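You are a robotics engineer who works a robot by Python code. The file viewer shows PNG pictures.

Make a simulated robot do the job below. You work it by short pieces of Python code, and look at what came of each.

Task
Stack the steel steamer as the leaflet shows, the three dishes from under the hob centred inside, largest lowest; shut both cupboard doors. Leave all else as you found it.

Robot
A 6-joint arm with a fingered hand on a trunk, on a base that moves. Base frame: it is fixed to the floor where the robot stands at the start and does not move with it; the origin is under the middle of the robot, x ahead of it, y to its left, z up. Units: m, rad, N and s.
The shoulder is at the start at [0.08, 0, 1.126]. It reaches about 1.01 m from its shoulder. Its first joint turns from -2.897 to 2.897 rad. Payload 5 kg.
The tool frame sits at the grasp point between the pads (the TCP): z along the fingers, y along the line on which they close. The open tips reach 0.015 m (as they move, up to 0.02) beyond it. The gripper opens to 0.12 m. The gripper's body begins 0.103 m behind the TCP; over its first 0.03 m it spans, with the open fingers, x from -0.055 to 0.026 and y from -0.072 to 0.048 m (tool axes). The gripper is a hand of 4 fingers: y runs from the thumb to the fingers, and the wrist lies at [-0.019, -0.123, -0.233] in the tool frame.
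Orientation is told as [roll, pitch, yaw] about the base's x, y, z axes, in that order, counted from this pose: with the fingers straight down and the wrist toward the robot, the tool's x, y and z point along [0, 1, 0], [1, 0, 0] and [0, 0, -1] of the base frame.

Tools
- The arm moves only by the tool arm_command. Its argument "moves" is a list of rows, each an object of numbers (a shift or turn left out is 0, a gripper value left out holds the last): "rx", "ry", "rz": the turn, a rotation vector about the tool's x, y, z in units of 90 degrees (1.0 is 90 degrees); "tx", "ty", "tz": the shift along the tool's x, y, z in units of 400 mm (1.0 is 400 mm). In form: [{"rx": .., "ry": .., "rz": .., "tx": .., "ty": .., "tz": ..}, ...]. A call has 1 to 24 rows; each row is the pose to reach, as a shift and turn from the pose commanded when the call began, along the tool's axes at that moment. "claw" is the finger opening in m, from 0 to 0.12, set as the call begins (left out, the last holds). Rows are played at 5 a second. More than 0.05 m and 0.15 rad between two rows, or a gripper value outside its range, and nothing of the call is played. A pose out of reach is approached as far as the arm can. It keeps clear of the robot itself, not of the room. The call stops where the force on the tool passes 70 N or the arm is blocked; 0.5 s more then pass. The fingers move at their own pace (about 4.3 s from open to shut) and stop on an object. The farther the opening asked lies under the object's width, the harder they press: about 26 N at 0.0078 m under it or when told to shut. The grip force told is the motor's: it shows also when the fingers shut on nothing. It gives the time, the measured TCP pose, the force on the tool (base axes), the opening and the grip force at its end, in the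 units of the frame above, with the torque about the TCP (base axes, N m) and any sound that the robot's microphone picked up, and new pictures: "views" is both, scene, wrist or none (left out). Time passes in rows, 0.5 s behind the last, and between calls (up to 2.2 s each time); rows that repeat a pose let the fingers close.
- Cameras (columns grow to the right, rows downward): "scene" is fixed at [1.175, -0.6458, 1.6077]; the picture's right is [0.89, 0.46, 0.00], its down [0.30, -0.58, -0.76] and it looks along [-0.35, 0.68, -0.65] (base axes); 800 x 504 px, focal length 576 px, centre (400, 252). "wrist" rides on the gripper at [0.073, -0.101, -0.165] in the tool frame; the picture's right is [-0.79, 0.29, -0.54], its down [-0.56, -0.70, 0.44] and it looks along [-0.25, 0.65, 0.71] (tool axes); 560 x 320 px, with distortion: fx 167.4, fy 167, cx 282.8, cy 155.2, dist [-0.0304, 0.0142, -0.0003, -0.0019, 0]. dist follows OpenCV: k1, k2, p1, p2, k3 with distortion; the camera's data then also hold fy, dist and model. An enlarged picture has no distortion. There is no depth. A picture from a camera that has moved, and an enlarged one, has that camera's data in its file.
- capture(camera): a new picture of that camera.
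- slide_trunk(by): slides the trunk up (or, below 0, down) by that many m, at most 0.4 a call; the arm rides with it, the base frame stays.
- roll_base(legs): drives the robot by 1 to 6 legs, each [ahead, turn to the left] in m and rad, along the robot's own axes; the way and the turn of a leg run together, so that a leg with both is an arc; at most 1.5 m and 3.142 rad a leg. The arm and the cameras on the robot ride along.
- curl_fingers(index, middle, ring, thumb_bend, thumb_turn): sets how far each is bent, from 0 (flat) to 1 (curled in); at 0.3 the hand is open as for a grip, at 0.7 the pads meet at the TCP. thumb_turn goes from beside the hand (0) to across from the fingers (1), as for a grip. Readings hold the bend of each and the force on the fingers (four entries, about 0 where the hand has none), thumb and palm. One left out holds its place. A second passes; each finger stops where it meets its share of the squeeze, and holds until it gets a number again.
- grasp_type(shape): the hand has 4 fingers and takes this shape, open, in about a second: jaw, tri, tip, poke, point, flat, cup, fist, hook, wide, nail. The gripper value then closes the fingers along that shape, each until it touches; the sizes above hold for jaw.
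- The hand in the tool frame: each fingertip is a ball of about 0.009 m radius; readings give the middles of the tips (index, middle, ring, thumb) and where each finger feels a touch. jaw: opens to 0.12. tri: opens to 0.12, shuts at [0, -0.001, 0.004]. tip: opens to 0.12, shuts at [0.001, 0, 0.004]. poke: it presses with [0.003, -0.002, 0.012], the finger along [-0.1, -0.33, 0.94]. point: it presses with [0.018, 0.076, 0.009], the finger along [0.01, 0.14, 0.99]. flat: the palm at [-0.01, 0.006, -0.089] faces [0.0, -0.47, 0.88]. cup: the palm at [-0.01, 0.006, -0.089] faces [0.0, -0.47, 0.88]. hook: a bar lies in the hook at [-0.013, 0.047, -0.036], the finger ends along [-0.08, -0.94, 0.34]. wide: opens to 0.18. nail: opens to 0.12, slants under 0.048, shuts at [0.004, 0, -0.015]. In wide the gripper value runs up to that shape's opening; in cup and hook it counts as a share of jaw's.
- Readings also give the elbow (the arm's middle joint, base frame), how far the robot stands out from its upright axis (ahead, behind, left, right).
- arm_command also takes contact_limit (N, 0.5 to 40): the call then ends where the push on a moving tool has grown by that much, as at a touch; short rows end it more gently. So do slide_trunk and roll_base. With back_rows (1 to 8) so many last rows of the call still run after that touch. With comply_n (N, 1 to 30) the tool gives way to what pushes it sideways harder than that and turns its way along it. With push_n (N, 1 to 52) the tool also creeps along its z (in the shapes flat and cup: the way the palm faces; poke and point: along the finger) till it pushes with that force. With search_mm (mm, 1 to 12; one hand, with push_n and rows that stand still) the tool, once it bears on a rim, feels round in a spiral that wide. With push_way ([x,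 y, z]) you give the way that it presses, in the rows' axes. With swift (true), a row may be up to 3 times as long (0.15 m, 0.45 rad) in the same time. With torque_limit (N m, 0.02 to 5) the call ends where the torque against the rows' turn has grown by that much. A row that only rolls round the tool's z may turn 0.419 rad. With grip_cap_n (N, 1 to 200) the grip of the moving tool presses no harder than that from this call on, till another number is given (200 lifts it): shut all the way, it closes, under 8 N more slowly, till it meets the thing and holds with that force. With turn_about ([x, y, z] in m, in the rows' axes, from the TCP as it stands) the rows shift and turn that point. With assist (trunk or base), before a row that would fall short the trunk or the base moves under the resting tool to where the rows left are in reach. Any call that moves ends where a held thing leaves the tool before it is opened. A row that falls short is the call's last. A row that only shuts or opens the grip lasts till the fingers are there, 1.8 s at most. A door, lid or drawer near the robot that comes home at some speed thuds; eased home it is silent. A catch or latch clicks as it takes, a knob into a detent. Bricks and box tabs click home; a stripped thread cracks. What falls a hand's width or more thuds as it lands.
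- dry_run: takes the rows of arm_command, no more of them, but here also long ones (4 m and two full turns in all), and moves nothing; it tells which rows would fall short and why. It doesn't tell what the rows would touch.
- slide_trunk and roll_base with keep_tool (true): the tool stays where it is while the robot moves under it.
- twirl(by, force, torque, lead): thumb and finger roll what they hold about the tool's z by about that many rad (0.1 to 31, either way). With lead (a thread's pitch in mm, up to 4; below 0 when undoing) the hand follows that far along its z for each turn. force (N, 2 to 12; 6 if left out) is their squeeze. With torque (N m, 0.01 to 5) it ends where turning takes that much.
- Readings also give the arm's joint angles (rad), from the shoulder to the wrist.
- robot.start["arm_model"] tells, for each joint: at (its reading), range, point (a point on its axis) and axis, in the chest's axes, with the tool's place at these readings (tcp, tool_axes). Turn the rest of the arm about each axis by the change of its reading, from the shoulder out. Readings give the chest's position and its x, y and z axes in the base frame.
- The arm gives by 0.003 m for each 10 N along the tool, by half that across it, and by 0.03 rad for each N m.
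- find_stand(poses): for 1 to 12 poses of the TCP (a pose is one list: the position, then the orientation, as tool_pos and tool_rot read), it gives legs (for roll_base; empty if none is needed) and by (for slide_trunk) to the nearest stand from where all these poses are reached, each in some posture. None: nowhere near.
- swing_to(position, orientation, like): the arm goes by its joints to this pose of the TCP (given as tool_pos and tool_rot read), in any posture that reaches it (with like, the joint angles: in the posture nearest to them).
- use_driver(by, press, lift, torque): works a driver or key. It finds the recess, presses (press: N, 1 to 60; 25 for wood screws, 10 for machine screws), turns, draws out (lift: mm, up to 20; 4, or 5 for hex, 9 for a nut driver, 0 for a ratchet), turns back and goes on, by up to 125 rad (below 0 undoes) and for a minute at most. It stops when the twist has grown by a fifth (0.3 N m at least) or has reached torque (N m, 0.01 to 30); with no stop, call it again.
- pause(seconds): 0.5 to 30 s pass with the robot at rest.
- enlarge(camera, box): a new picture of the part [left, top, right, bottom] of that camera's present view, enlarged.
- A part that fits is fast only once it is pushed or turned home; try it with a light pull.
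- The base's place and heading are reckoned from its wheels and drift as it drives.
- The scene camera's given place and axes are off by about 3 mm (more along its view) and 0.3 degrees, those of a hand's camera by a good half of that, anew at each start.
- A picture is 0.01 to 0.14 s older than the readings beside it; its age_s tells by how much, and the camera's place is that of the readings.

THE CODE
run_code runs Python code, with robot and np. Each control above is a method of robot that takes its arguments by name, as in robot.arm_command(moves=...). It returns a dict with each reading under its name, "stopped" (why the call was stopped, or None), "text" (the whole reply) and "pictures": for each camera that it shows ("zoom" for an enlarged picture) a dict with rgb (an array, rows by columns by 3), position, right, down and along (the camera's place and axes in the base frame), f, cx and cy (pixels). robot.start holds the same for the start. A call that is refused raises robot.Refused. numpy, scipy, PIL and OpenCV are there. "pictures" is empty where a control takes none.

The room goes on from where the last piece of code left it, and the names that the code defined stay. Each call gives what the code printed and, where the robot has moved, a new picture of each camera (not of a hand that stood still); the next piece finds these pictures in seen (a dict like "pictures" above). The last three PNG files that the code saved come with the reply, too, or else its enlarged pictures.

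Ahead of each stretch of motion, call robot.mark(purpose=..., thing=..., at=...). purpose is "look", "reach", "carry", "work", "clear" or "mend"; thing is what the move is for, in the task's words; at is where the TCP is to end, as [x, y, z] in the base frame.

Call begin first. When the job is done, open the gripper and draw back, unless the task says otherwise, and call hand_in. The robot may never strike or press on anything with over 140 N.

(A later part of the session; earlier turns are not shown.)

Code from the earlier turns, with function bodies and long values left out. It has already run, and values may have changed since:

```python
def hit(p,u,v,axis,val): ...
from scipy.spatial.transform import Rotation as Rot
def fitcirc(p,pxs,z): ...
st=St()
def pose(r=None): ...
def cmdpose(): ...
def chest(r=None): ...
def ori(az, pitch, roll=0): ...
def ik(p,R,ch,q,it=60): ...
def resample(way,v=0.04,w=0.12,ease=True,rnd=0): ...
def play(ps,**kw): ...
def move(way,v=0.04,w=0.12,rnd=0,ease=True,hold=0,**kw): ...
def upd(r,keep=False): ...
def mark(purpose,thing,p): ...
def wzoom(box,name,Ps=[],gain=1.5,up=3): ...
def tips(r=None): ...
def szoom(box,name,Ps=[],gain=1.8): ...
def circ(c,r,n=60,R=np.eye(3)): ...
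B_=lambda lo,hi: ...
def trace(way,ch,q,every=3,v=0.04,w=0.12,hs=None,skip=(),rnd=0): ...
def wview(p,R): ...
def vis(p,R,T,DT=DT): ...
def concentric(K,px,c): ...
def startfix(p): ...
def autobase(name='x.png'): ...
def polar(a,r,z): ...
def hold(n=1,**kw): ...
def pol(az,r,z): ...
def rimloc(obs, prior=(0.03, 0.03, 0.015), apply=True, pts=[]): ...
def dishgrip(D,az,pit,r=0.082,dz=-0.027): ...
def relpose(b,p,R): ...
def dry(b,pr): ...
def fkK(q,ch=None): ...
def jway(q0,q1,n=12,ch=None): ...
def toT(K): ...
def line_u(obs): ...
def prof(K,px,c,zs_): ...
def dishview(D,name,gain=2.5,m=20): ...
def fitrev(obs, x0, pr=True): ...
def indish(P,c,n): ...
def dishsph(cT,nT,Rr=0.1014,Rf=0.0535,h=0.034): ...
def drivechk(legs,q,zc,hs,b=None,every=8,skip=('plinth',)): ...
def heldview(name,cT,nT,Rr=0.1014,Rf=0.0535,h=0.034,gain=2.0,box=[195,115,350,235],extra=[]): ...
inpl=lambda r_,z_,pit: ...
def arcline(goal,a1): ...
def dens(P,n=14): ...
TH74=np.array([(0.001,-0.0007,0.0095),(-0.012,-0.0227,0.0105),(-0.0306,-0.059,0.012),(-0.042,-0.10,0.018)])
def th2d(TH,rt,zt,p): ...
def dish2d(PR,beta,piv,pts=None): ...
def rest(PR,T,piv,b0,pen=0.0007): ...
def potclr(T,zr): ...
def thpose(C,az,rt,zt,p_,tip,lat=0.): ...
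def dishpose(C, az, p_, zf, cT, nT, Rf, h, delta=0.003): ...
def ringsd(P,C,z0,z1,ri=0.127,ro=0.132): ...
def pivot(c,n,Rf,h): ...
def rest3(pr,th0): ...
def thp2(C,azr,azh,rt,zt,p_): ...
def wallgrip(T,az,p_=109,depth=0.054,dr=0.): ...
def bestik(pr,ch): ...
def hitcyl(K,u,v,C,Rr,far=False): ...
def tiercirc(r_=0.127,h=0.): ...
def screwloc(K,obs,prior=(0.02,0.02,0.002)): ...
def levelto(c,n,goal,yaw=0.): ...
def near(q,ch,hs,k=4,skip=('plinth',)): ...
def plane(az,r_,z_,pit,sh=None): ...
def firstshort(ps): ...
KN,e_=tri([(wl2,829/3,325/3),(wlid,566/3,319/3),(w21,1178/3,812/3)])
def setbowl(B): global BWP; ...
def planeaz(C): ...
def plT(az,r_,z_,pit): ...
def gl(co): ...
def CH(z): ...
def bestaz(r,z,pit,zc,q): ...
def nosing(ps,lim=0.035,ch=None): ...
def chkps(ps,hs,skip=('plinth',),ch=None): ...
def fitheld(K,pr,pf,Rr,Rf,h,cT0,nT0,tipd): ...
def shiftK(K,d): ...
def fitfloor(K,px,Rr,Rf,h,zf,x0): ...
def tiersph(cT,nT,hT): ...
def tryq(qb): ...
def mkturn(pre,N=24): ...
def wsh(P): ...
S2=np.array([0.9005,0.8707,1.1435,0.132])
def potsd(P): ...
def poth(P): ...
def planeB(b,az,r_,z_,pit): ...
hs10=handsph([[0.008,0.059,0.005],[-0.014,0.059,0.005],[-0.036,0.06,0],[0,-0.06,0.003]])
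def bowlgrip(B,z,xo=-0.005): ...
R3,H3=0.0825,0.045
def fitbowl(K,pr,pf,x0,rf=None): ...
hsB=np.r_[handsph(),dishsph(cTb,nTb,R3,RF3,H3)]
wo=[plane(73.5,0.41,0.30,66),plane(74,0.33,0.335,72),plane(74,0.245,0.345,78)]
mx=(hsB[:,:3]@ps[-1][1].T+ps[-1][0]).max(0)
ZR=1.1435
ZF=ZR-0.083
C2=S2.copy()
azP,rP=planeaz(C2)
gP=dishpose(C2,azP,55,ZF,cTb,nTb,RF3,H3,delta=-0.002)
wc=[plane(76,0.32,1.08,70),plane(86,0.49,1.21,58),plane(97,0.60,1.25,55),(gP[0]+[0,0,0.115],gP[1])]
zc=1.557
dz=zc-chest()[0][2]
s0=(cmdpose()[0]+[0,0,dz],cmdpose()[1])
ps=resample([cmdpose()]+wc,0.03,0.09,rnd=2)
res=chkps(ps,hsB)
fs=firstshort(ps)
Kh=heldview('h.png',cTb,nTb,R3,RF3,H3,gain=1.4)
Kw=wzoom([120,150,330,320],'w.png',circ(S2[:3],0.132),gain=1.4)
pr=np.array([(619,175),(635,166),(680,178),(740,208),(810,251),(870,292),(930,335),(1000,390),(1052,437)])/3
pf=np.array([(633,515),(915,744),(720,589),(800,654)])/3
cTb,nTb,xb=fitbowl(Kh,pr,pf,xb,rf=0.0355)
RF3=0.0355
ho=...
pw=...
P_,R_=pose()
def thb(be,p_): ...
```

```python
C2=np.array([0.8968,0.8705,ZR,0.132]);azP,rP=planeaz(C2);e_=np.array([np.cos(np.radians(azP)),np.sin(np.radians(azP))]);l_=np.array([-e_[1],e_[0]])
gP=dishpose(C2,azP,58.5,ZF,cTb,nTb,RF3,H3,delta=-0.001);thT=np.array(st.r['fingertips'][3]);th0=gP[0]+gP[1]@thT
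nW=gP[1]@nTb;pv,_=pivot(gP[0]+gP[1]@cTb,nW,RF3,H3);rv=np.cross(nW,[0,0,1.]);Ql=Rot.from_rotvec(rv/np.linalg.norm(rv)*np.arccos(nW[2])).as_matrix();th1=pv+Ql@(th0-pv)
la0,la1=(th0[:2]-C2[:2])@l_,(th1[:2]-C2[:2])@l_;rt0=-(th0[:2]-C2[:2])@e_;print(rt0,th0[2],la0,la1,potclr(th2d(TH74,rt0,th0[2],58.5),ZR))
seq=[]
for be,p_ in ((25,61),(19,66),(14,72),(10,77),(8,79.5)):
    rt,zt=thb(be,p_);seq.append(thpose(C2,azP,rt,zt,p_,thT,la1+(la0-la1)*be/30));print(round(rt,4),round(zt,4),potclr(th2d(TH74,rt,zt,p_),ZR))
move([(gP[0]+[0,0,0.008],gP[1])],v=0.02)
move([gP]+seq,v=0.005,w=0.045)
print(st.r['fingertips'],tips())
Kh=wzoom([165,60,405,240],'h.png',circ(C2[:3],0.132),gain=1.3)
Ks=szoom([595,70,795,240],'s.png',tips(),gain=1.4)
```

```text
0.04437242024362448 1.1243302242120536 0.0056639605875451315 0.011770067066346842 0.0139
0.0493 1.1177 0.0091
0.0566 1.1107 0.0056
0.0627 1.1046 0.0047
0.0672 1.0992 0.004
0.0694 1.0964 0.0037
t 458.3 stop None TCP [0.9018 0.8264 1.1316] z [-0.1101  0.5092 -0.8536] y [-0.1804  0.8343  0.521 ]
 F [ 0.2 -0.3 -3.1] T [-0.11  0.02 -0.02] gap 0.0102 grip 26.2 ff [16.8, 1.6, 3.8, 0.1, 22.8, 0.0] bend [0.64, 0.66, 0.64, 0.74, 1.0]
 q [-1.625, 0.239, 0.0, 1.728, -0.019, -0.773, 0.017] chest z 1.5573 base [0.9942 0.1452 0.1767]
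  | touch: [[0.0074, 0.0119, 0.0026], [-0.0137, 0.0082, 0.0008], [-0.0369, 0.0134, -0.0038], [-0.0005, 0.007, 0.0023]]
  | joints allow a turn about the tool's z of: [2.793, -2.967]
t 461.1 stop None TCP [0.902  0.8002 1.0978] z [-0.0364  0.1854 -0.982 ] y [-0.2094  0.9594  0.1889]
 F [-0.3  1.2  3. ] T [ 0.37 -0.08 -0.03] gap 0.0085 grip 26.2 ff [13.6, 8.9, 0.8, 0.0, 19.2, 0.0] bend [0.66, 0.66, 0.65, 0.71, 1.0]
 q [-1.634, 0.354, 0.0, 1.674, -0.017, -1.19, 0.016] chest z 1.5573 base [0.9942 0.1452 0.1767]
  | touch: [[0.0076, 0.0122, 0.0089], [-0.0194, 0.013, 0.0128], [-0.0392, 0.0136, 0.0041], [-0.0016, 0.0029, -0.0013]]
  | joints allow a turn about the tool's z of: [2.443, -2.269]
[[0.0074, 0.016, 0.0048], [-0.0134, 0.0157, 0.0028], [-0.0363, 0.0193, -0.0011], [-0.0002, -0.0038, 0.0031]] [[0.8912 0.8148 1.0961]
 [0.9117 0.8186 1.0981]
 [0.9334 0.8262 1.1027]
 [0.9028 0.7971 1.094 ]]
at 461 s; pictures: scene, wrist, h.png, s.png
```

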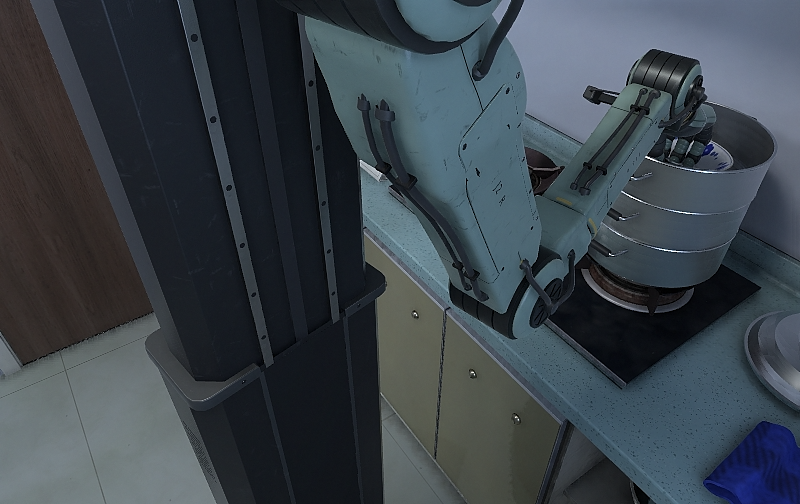

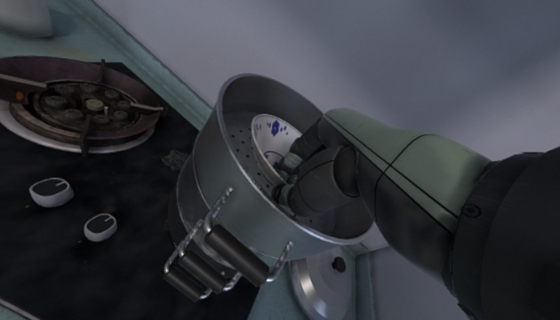

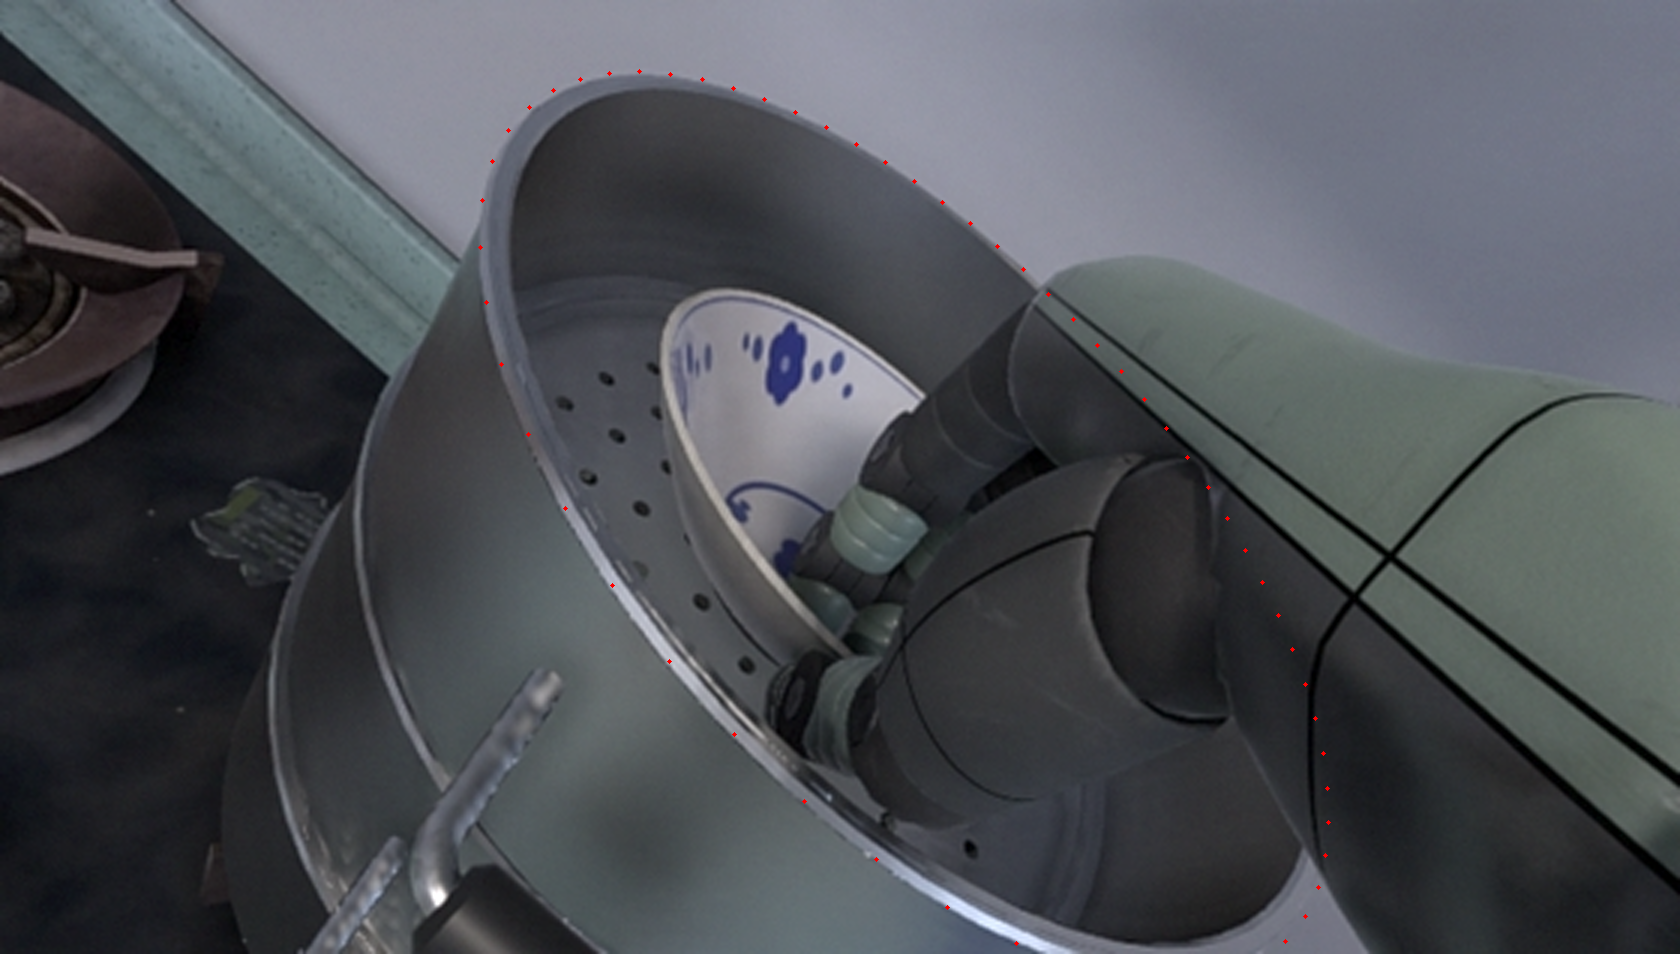

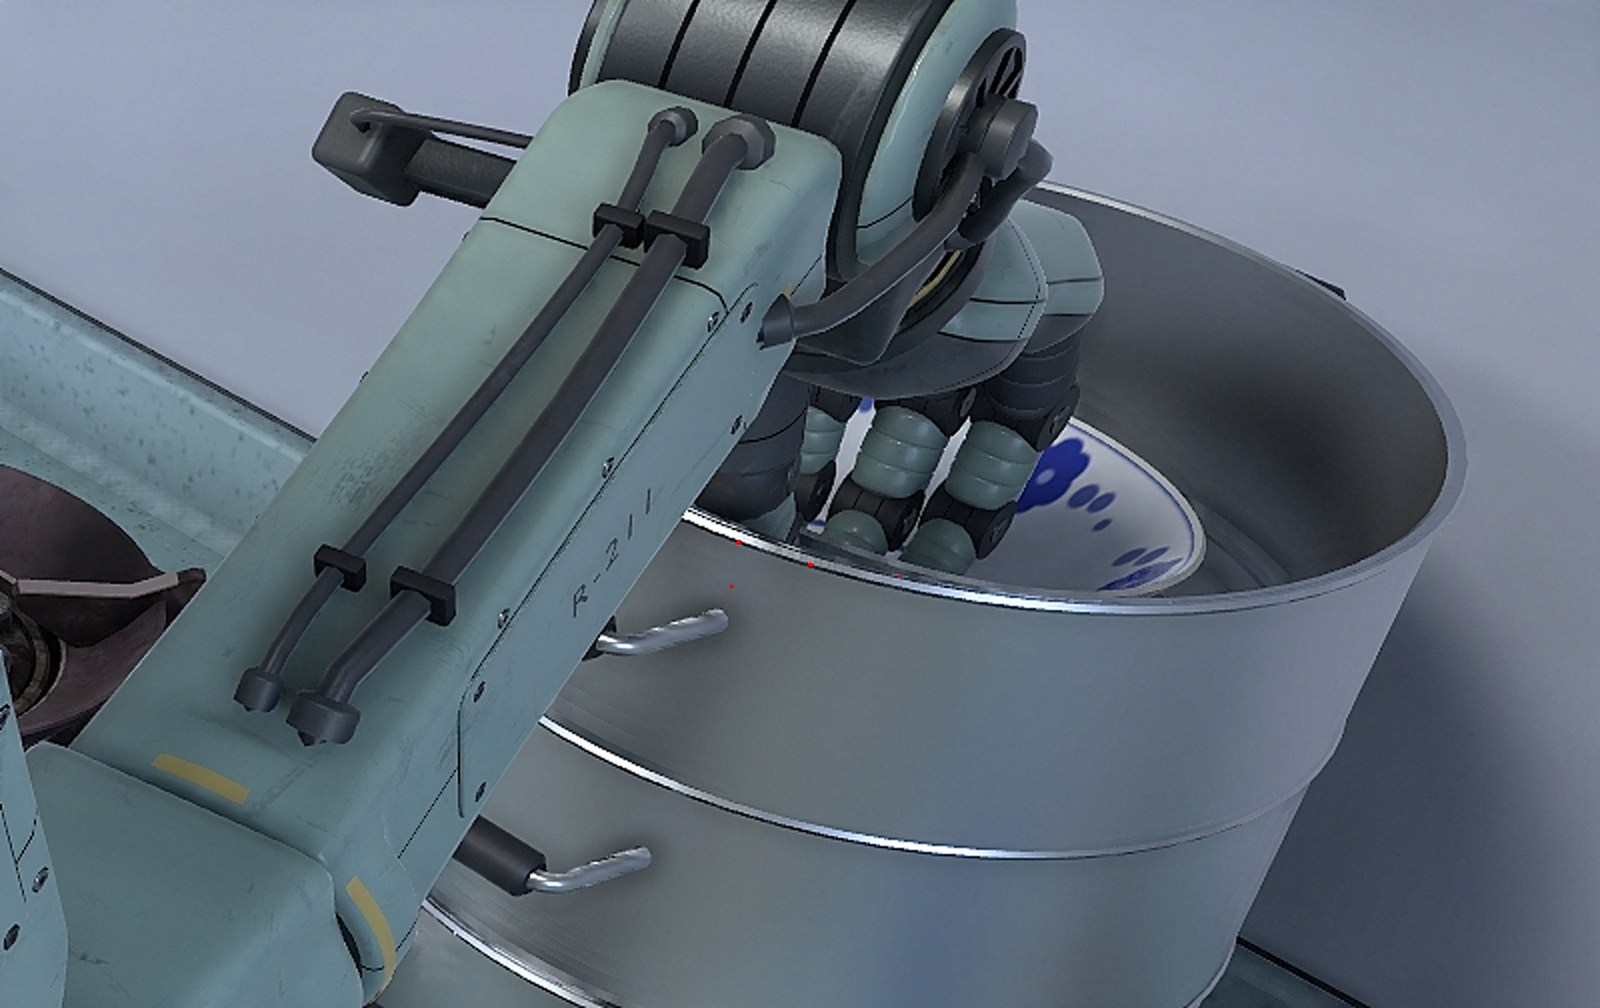

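```python
pr=np.array([(725,288),(685,300),(662,340),(665,405),(690,472),(735,547),(790,613),(840,658),(790,303),(860,345),(920,394)])/3
prs=np.array([(1075,417),(1130,450),(1180,493),(1207,540),(1196,572),(1160,593),(810,537),(880,562),(950,581)])/2
cc,nn_=fitfloor(Kh,pr,R3,RF3,H3,ZF-0.001,[0.895,0.875,0,0.15]);print(indish(tips(),cc,nn_))
c2,n2=fitfloor(Ks,prs,R3,RF3,H3,ZF,[0.899,0.875,0,0.15])
pw=np.array([(640,73),(560,92),(510,137),(483,205),(484,302),(526,434),(608,588),(732,738),(875,865),(1010,950),(1025,268),(915,180),(795,112)])/3
fitrev([(Kh,pw,0.132,0)],[0.899,0.872,1.1435,0,0]);print(fitcirc(Kh,pw,1.1422))
ho=np.array([(653,368),(606,379),(565,404)])/3;print([np.linalg.norm(hit(Kh,u,v,2,1.0595)[:2]-C2[:2]) for u,v in ho])
```

```text
c [0.8959 0.8736 1.1088] tilt 7.6 to 81 rms 0.39 will lie at [0.895  0.8674 1.0595]
[[ 0.0568 -0.0204]
 [ 0.0555 -0.0175]
 [ 0.0597 -0.0115]
 [ 0.0743 -0.0244]]
c [0.9005 0.8723 1.1103] tilt 8.5 to 75 rms 0.16 will lie at [0.8986 0.8655 1.0605]
centre [0.8982 0.8692 1.1445] tilt 0.5 toward -143 rms mm 0.28 sd [0.0005 0.0011 0.0011 0.006  0.0035]
(array([0.9   , 0.8744]), 0.136, 0.0004)
[np.float64(0.09323263908355178), np.float64(0.09321365710045652), np.float64(0.093275519438832)]
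at 461 s; pictures: none, as the robot has not moved
```

```python
pc,Rc_=cmdpose();print(-(pc[:2]-C2[:2])@e_,(pc[:2]-C2[:2])@l_,pc[2])
Z0=np.zeros(3)
rel=[thpose(C2,azP,0.0675,1.0965,83,Z0,0.0075),thpose(C2,azP,0.067,1.0985,86.5,Z0,0.007),thpose(C2,azP,0.070,1.1015,89,Z0,0.007)]
mark('clear','blue bowl',rel[-1][0]+[0,0,0.1])
play(resample([cmdpose()]+rel,0.003,0.03,ease=False),claw=0.034)
print(st.r['fingertips'],tips())
Kh=wzoom([165,45,405,225],'h.png',np.r_[circ(C2[:3],0.132),circ([C2[0],C2[1],ZF+H3-0.001],R3)],gain=1.3)
Ks=szoom([595,70,795,240],'s.png',circ([S2[0],S2[1],ZF+H3],R3),gain=1.4)
```

```text
0.0690125862589742 0.00994177200533398 1.0958457529186358
t 462.7 stop None TCP [0.9052 0.8014 1.1019] z [-0.002   0.0139 -0.9999] y [-0.2142  0.9767  0.014 ]
 F [0.3 0.6 0.1] T [-0.01  0.    0.01] gap 0.0392 grip 0.0 ff [0.0, 0.1, 0.0, 0.1, 0.0, 0.0] bend [0.59, 0.57, 0.55, 0.56, 1.0]
 q [-1.625, 0.466, 0.0, 1.588, -0.005, -1.393, 0.01] chest z 1.5573 base [0.9942 0.1452 0.1767]
  | joints allow a turn about the tool's z of: [2.094, -1.745]
[[0.0078, 0.0261, 0.005], [-0.0138, 0.0283, 0.0043], [-0.0359, 0.0334, -0.0003], [-0.0001, -0.0302, 0.0029]] [[0.892  0.8253 1.0973]
 [0.9126 0.832  1.098 ]
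 [0.9331 0.8417 1.1027]
 [0.9118 0.772  1.0986]]
at 463 s; pictures: scene, wrist, h.png, s.png
```

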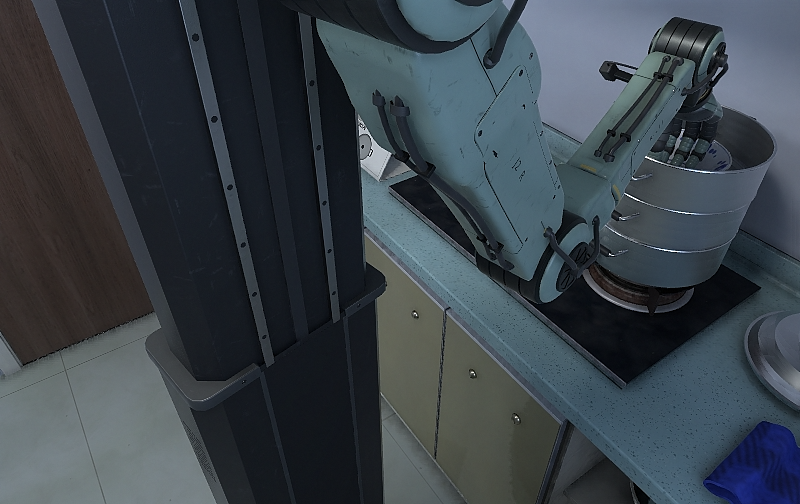

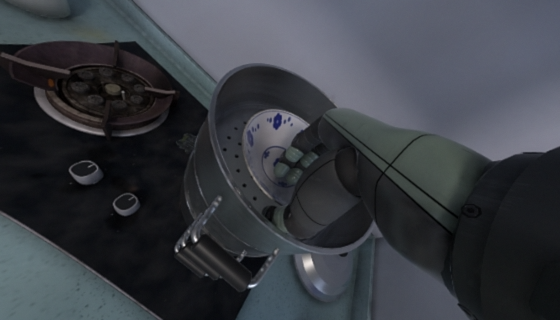

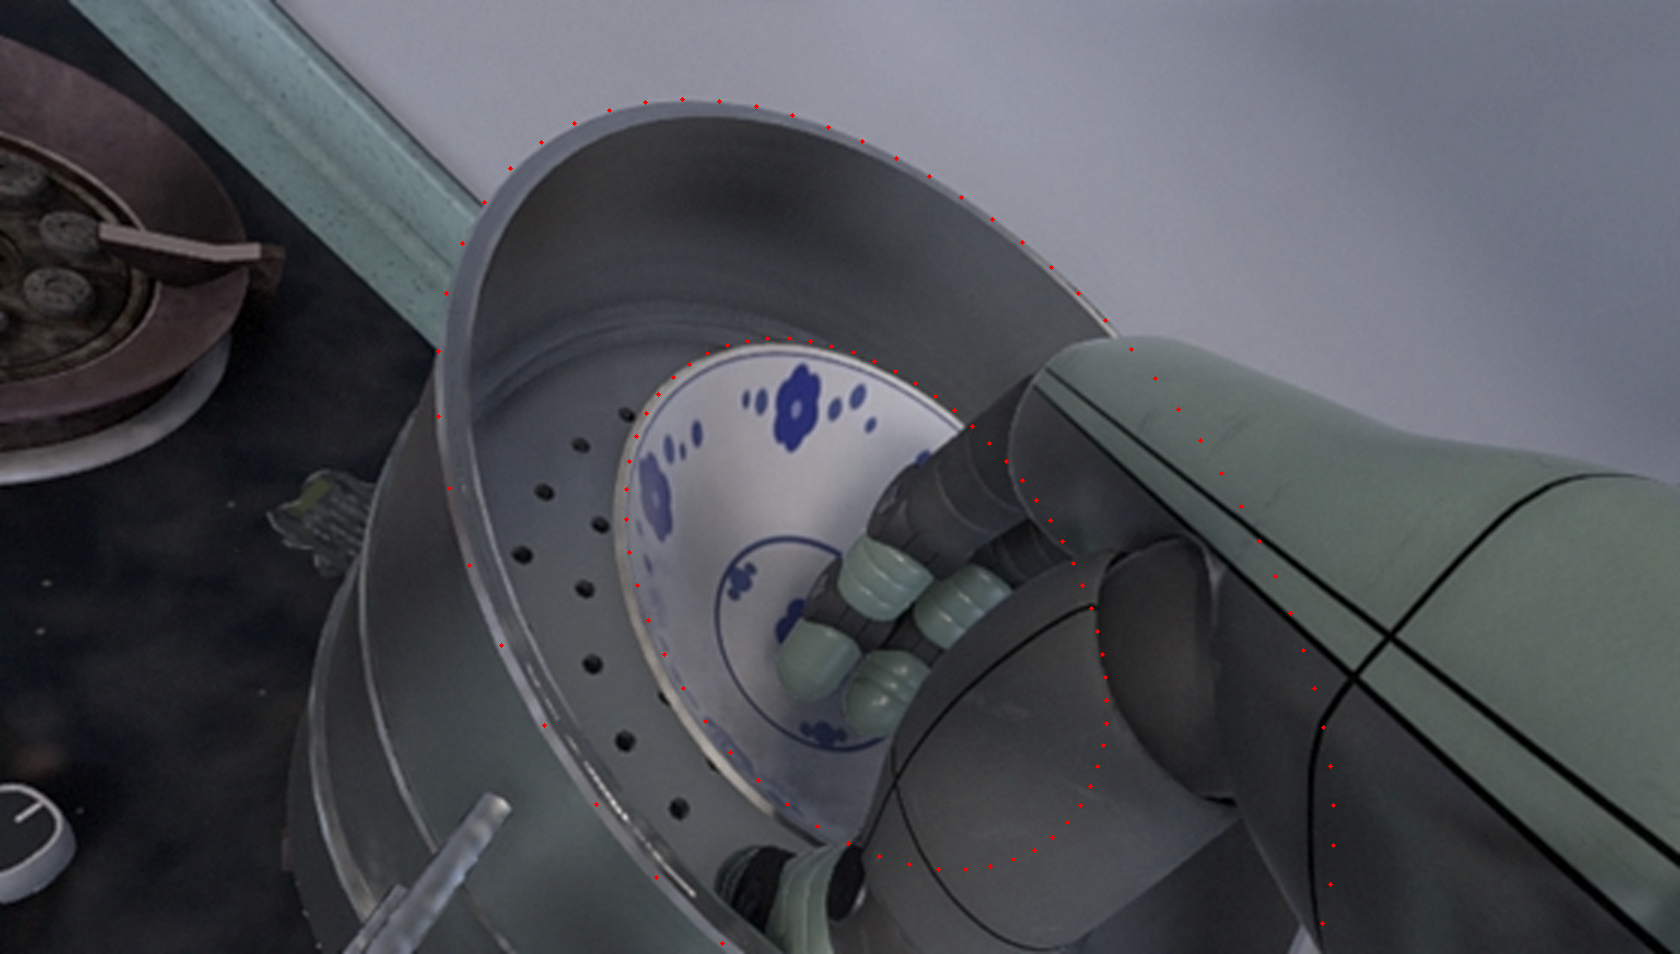

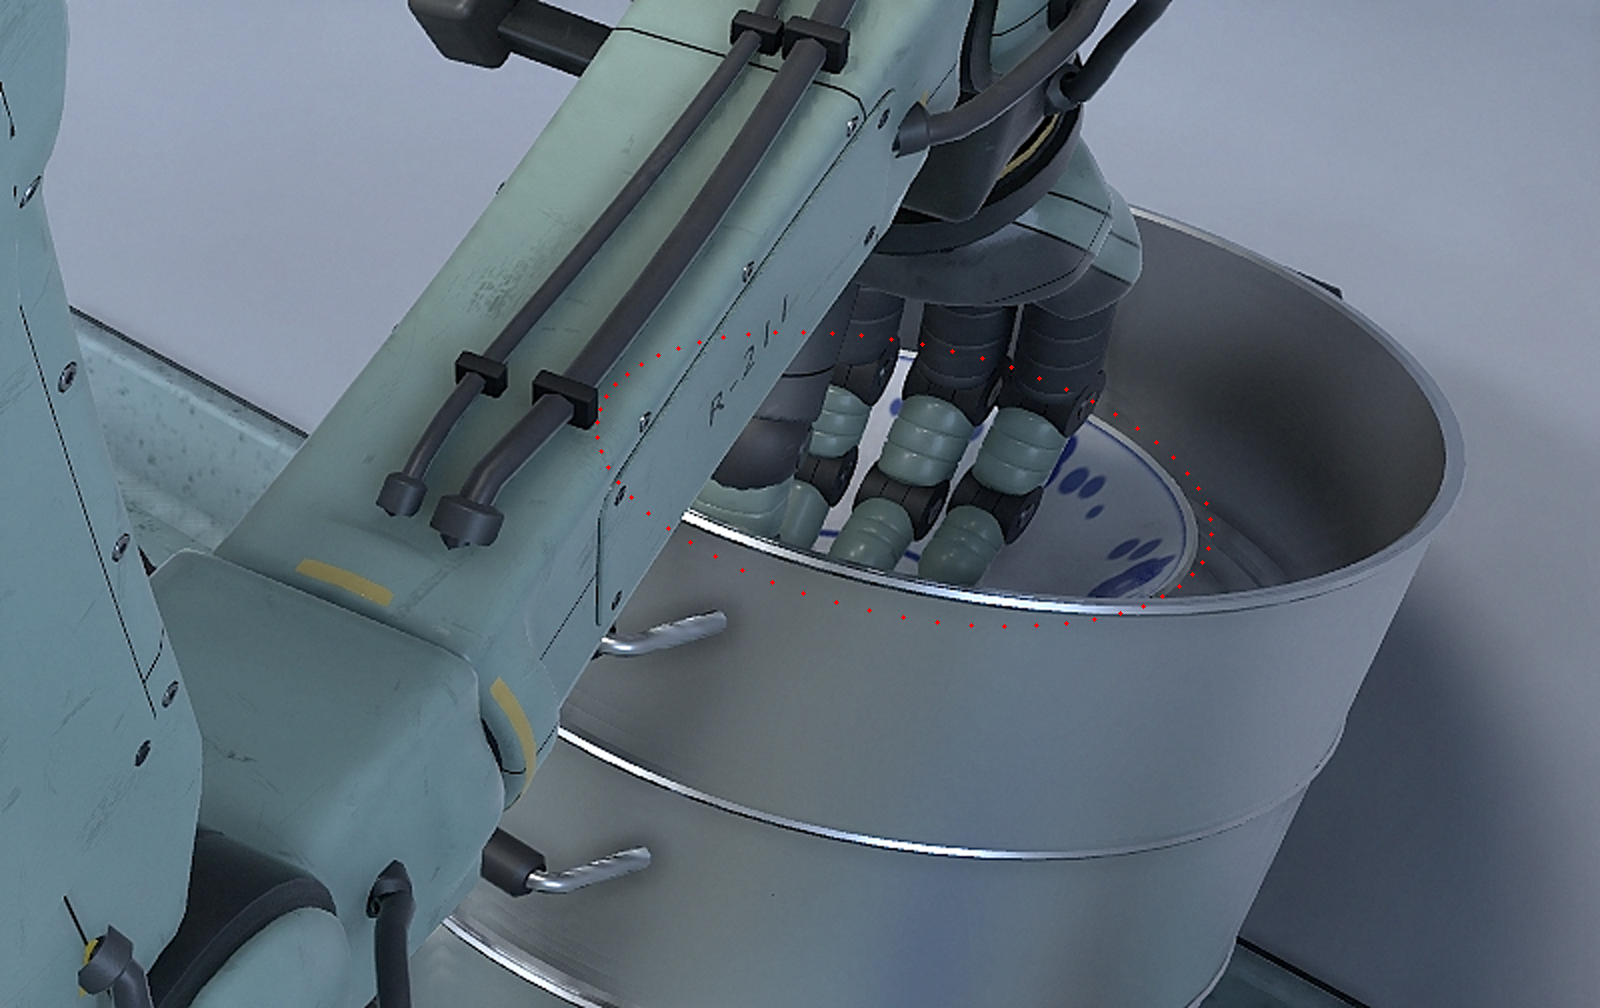

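```python
pr=np.array([(775,341),(700,354),(645,400),(615,480),(616,570),(645,670),(700,760),(770,820),(820,847),(850,354),(910,382),(962,422)])/3
for z in (1.103,1.105,1.107): print(z,fitcirc(Kh,pr,z))
ho=np.array([(626,414),(581,445),(544,492),(522,555)])/3;ho3=np.array([(600,525),(585,589),(592,663),(625,741),(679,808)])/3
print([round(float(np.linalg.norm(hit(Kh,u,v,2,1.0595)[:2]-C2[:2])),4) for u,v in np.r_[ho,ho3]])
prs=np.array([(1095,415),(1140,445),(1180,488),(1198,530),(1190,568),(1160,594),(906,350)])/2
for z in (1.1045,1.1065): print([round(float(np.linalg.norm(hit(Ks,u,v,2,z)[:2]-S2[:2])),4) for u,v in prs])
pin=np.array([(785,538),(735,560),(716,620),(730,685),(775,732),(840,750),(830,548)])/3;print(fitcirc(Kh,pin,1.0595+0.0065))
```

```text
1.103 (array([0.8978, 0.8685]), 0.0852, 0.0008)
1.105 (array([0.8973, 0.8662]), 0.0841, 0.0008)
1.107 (array([0.8968, 0.8639]), 0.0831, 0.0007)
[0.0939, 0.0937, 0.094, 0.0941, 0.076, 0.0761, 0.0763, 0.0763, 0.0761]
[0.0784, 0.0784, 0.0784, 0.0795, 0.0807, 0.0807, 0.0788]
[0.0749, 0.0756, 0.0766, 0.0789, 0.0812, 0.0821, 0.0746]
(array([0.8968, 0.8646]), 0.0365, 0.0008)
at 463 s; pictures: none, as the robot has not moved
```

```python
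pc,Rc_=cmdpose();dv=np.array([-0.05,1,0])
mark('work','blue bowl',pc+0.0085*dv+[0,0,0.007])
move([(pc+0.001*dv+[0,0,0.007],Rc_),(pc+0.0085*dv+[0,0,0.007],Rc_)],v=0.004)
up=pc+0.004*dv+[0,0,0.095];mark('clear','blue bowl',up)
move([(pc+0.005*dv+[0,0,0.015],Rc_),(up,ori(azP,86))],v=0.025)
Kh=wzoom([130,90,360,290],'h.png',np.r_[circ(C2[:3],0.132),circ([C2[0],C2[1],ZF+H3-0.001],R3)],gain=1.3)
Ks=szoom([595,70,795,240],'s.png',circ([S2[0],S2[1],ZF+H3],R3),gain=1.4)
```

```text
t 464.0 stop None TCP [0.9063 0.8084 1.1092] z [-0.002   0.0139 -0.9999] y [-0.2142  0.9767  0.014 ]
 F [ 0.9 -0.6  0.7] T [0.   0.01 0.  ] gap 0.0355 grip 0.0 ff [0.0, 0.1, 0.0, 0.0, 0.9, 0.1] bend [0.59, 0.58, 0.59, 0.58, 1.0]
 q [-1.621, 0.489, 0.0, 1.566, -0.003, -1.395, 0.007] chest z 1.5572 base [0.9942 0.1452 0.1767]
  | touch: [-, -, -, [-0.0015, -0.0192, 0.0019]]
  | joints allow a turn about the tool's z of: [1.92, -1.745]
t 465.4 stop None TCP [0.9059 0.8049 1.1971] z [-0.0178  0.0626 -0.9979] y [-0.2128  0.9749  0.065 ]
 F [ 0.1 -0.  -0.3] T [-0.03 -0.02  0.  ] gap 0.0346 grip 0.1 ff [0.0, 0.0, 0.1, 0.0, 0.0, 0.0] bend [0.59, 0.58, 0.59, 0.59, 1.0]
 q [-1.621, 0.548, 0.0, 1.73, -0.003, -1.567, 0.009] chest z 1.5572 base [0.9942 0.1452 0.1767]
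  | joints allow a turn about the tool's z of: [1.571, -2.094]
at 465 s; pictures: scene, wrist, h.png, s.png
```

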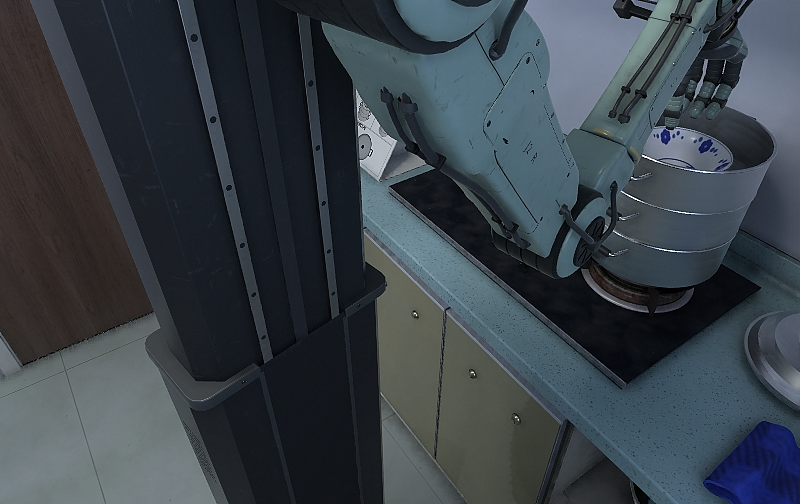

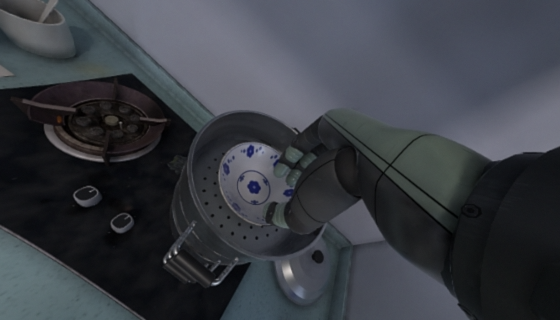

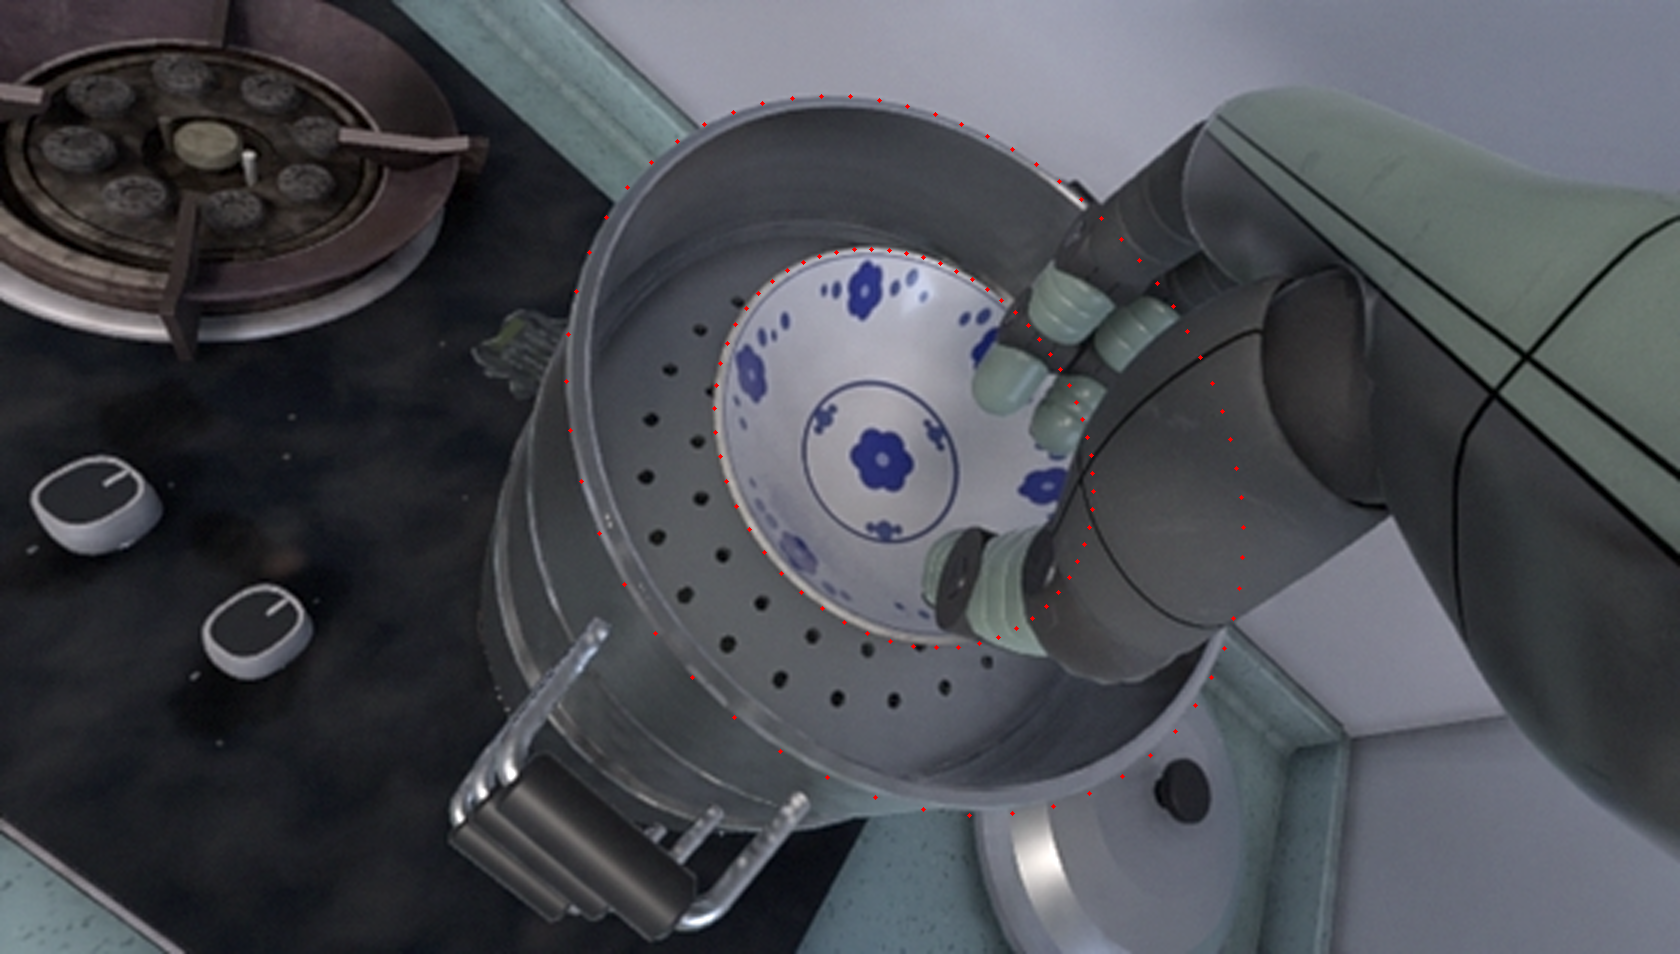

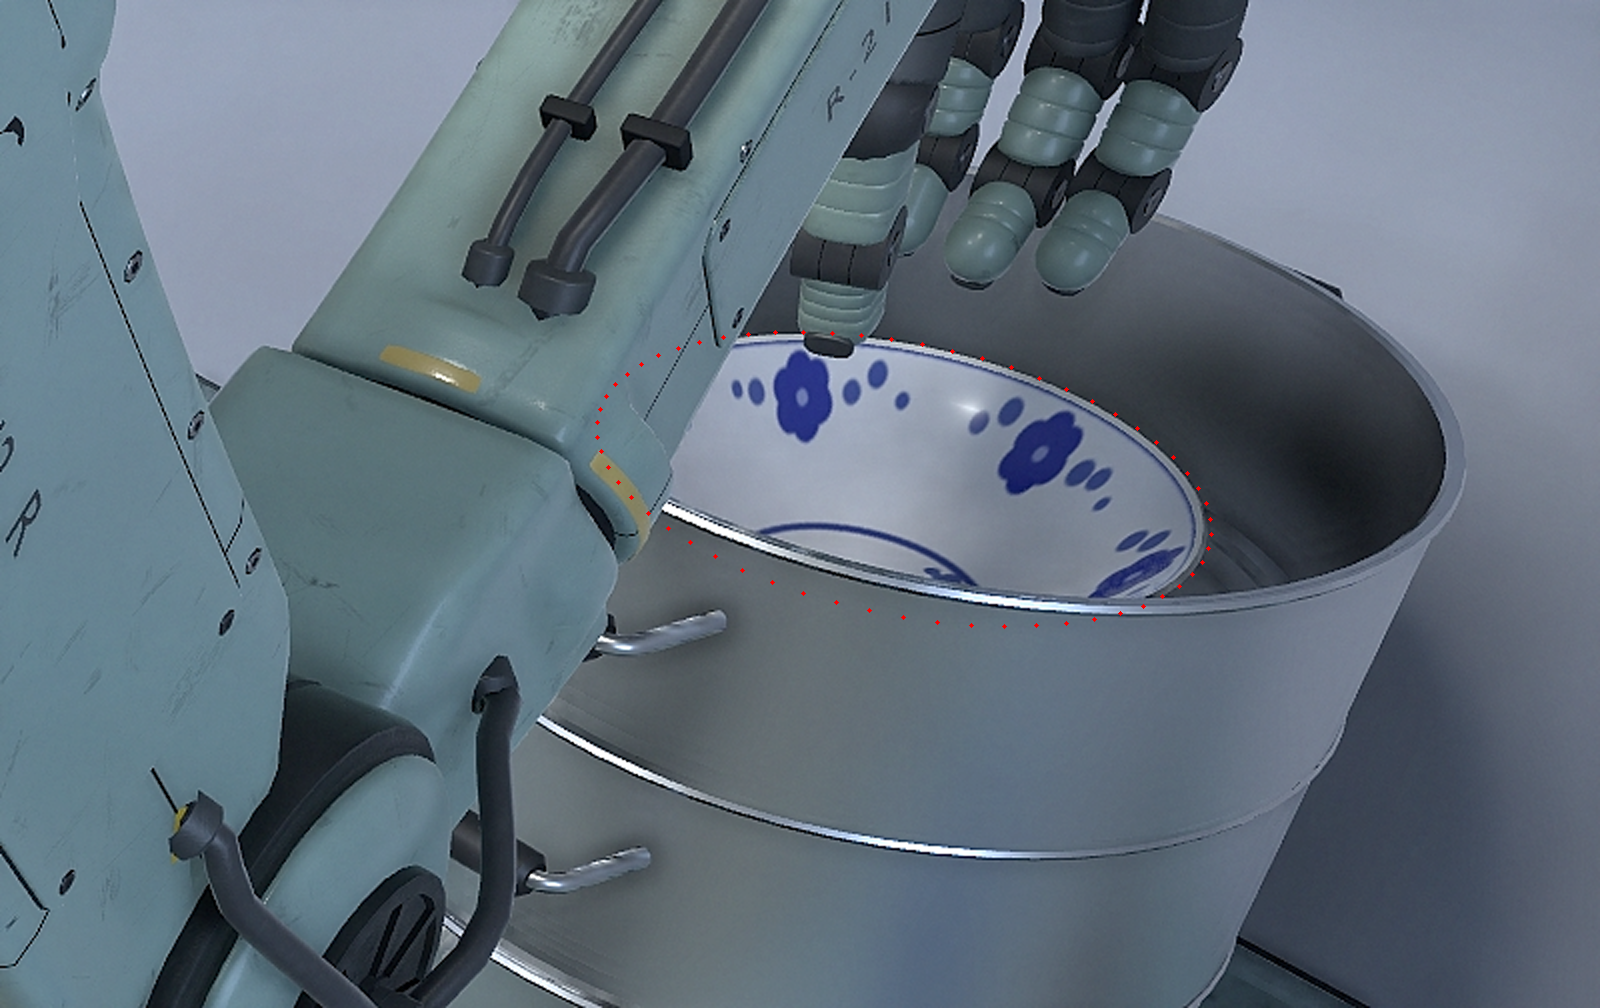

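```python
def knobgrip(Kn,z,xo=-0.003):
    a,r_=planeaz(Kn);a+=np.degrees(-xo/r_);return plane(a,r_,z,90),a,r_
gK,azK,rK=knobgrip(KN,0.882);zcK=1.375;dzK=chest()[0][2]-zcK
q,er=ik(*gK,CH(zcK),st.r['joint angles']);print(np.round(q,2),er,near(q,CH(zcK),hs10,3))
wk=[plane(93,0.70,1.20,87),plane(84,0.765,1.16,89),(gK[0]+[0,0,dzK+0.03],gK[1])]
ps=resample([cmdpose()]+wk,0.038,rnd=1.5);res=chkps(ps,hs10);fs=firstshort(ps);print(res,fs)
assert res[0][0]>0.025 and fs[0] is None
mark('reach','lid',gK[0])
play(ps,claw=0.062)
upd(robot.slide_trunk(by=-dzK))
Kk2=wzoom([200,120,340,260],'k.png',np.r_[circ([KN[0],KN[1],0.893],0.02),tips()],gain=1.8)
Kk3=wzoom([130,90,400,320],'l.png',circ([KN[0],KN[1],0.811],0.132),gain=1.5)
```

```text
[-1.18  0.9   0.    0.67  0.   -0.93  0.  ] 5.149082427501478e-06 ([(0.07, 'top', 10), (0.075, 'pot', 4), (0.099, 'wallB', 9)], 'base', 0.767)
((0.035, 'pot', 25, 3, 0.0), 0.0) (None, 'ok')
t 468.3 stop None TCP [1.2283 0.9512 1.0949] z [-0.0037  0.0018 -1.    ] y [0.2173 0.9761 0.001 ]
 F [-0.5 -0.5 -0.5] T [0.01 0.03 0.01] gap 0.06 grip 0.0 ff [0.0, 0.0, 0.0, 0.1, 0.1, 0.0] bend [0.49, 0.49, 0.5, 0.5, 1.0]
 q [-1.178, 0.897, 0.0, 0.773, 0.005, -1.025, -0.003] chest z 1.5572 base [0.9942 0.1452 0.1767]
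  | joints allow a turn about the tool's z of: [0.698, -0.524]
t 471.2 stop None TCP [1.2274 0.9524 0.9125] z [-0.0013  0.0034 -1.    ] y [0.2173 0.9761 0.003 ]
 F [-0.3  0.1 -0.6] T [-0.    0.02 -0.02] gap 0.06 grip 0.1 ff [0.1, 0.0, 0.0, 0.1, 0.0, 0.0] bend [0.49, 0.49, 0.5, 0.5, 1.0]
 q [-1.178, 0.897, 0.0, 0.773, 0.003, -1.021, -0.002] chest z 1.3742 base [0.9942 0.1452 0.1767]
at 471 s; pictures: scene, wrist, k.png, l.png
```

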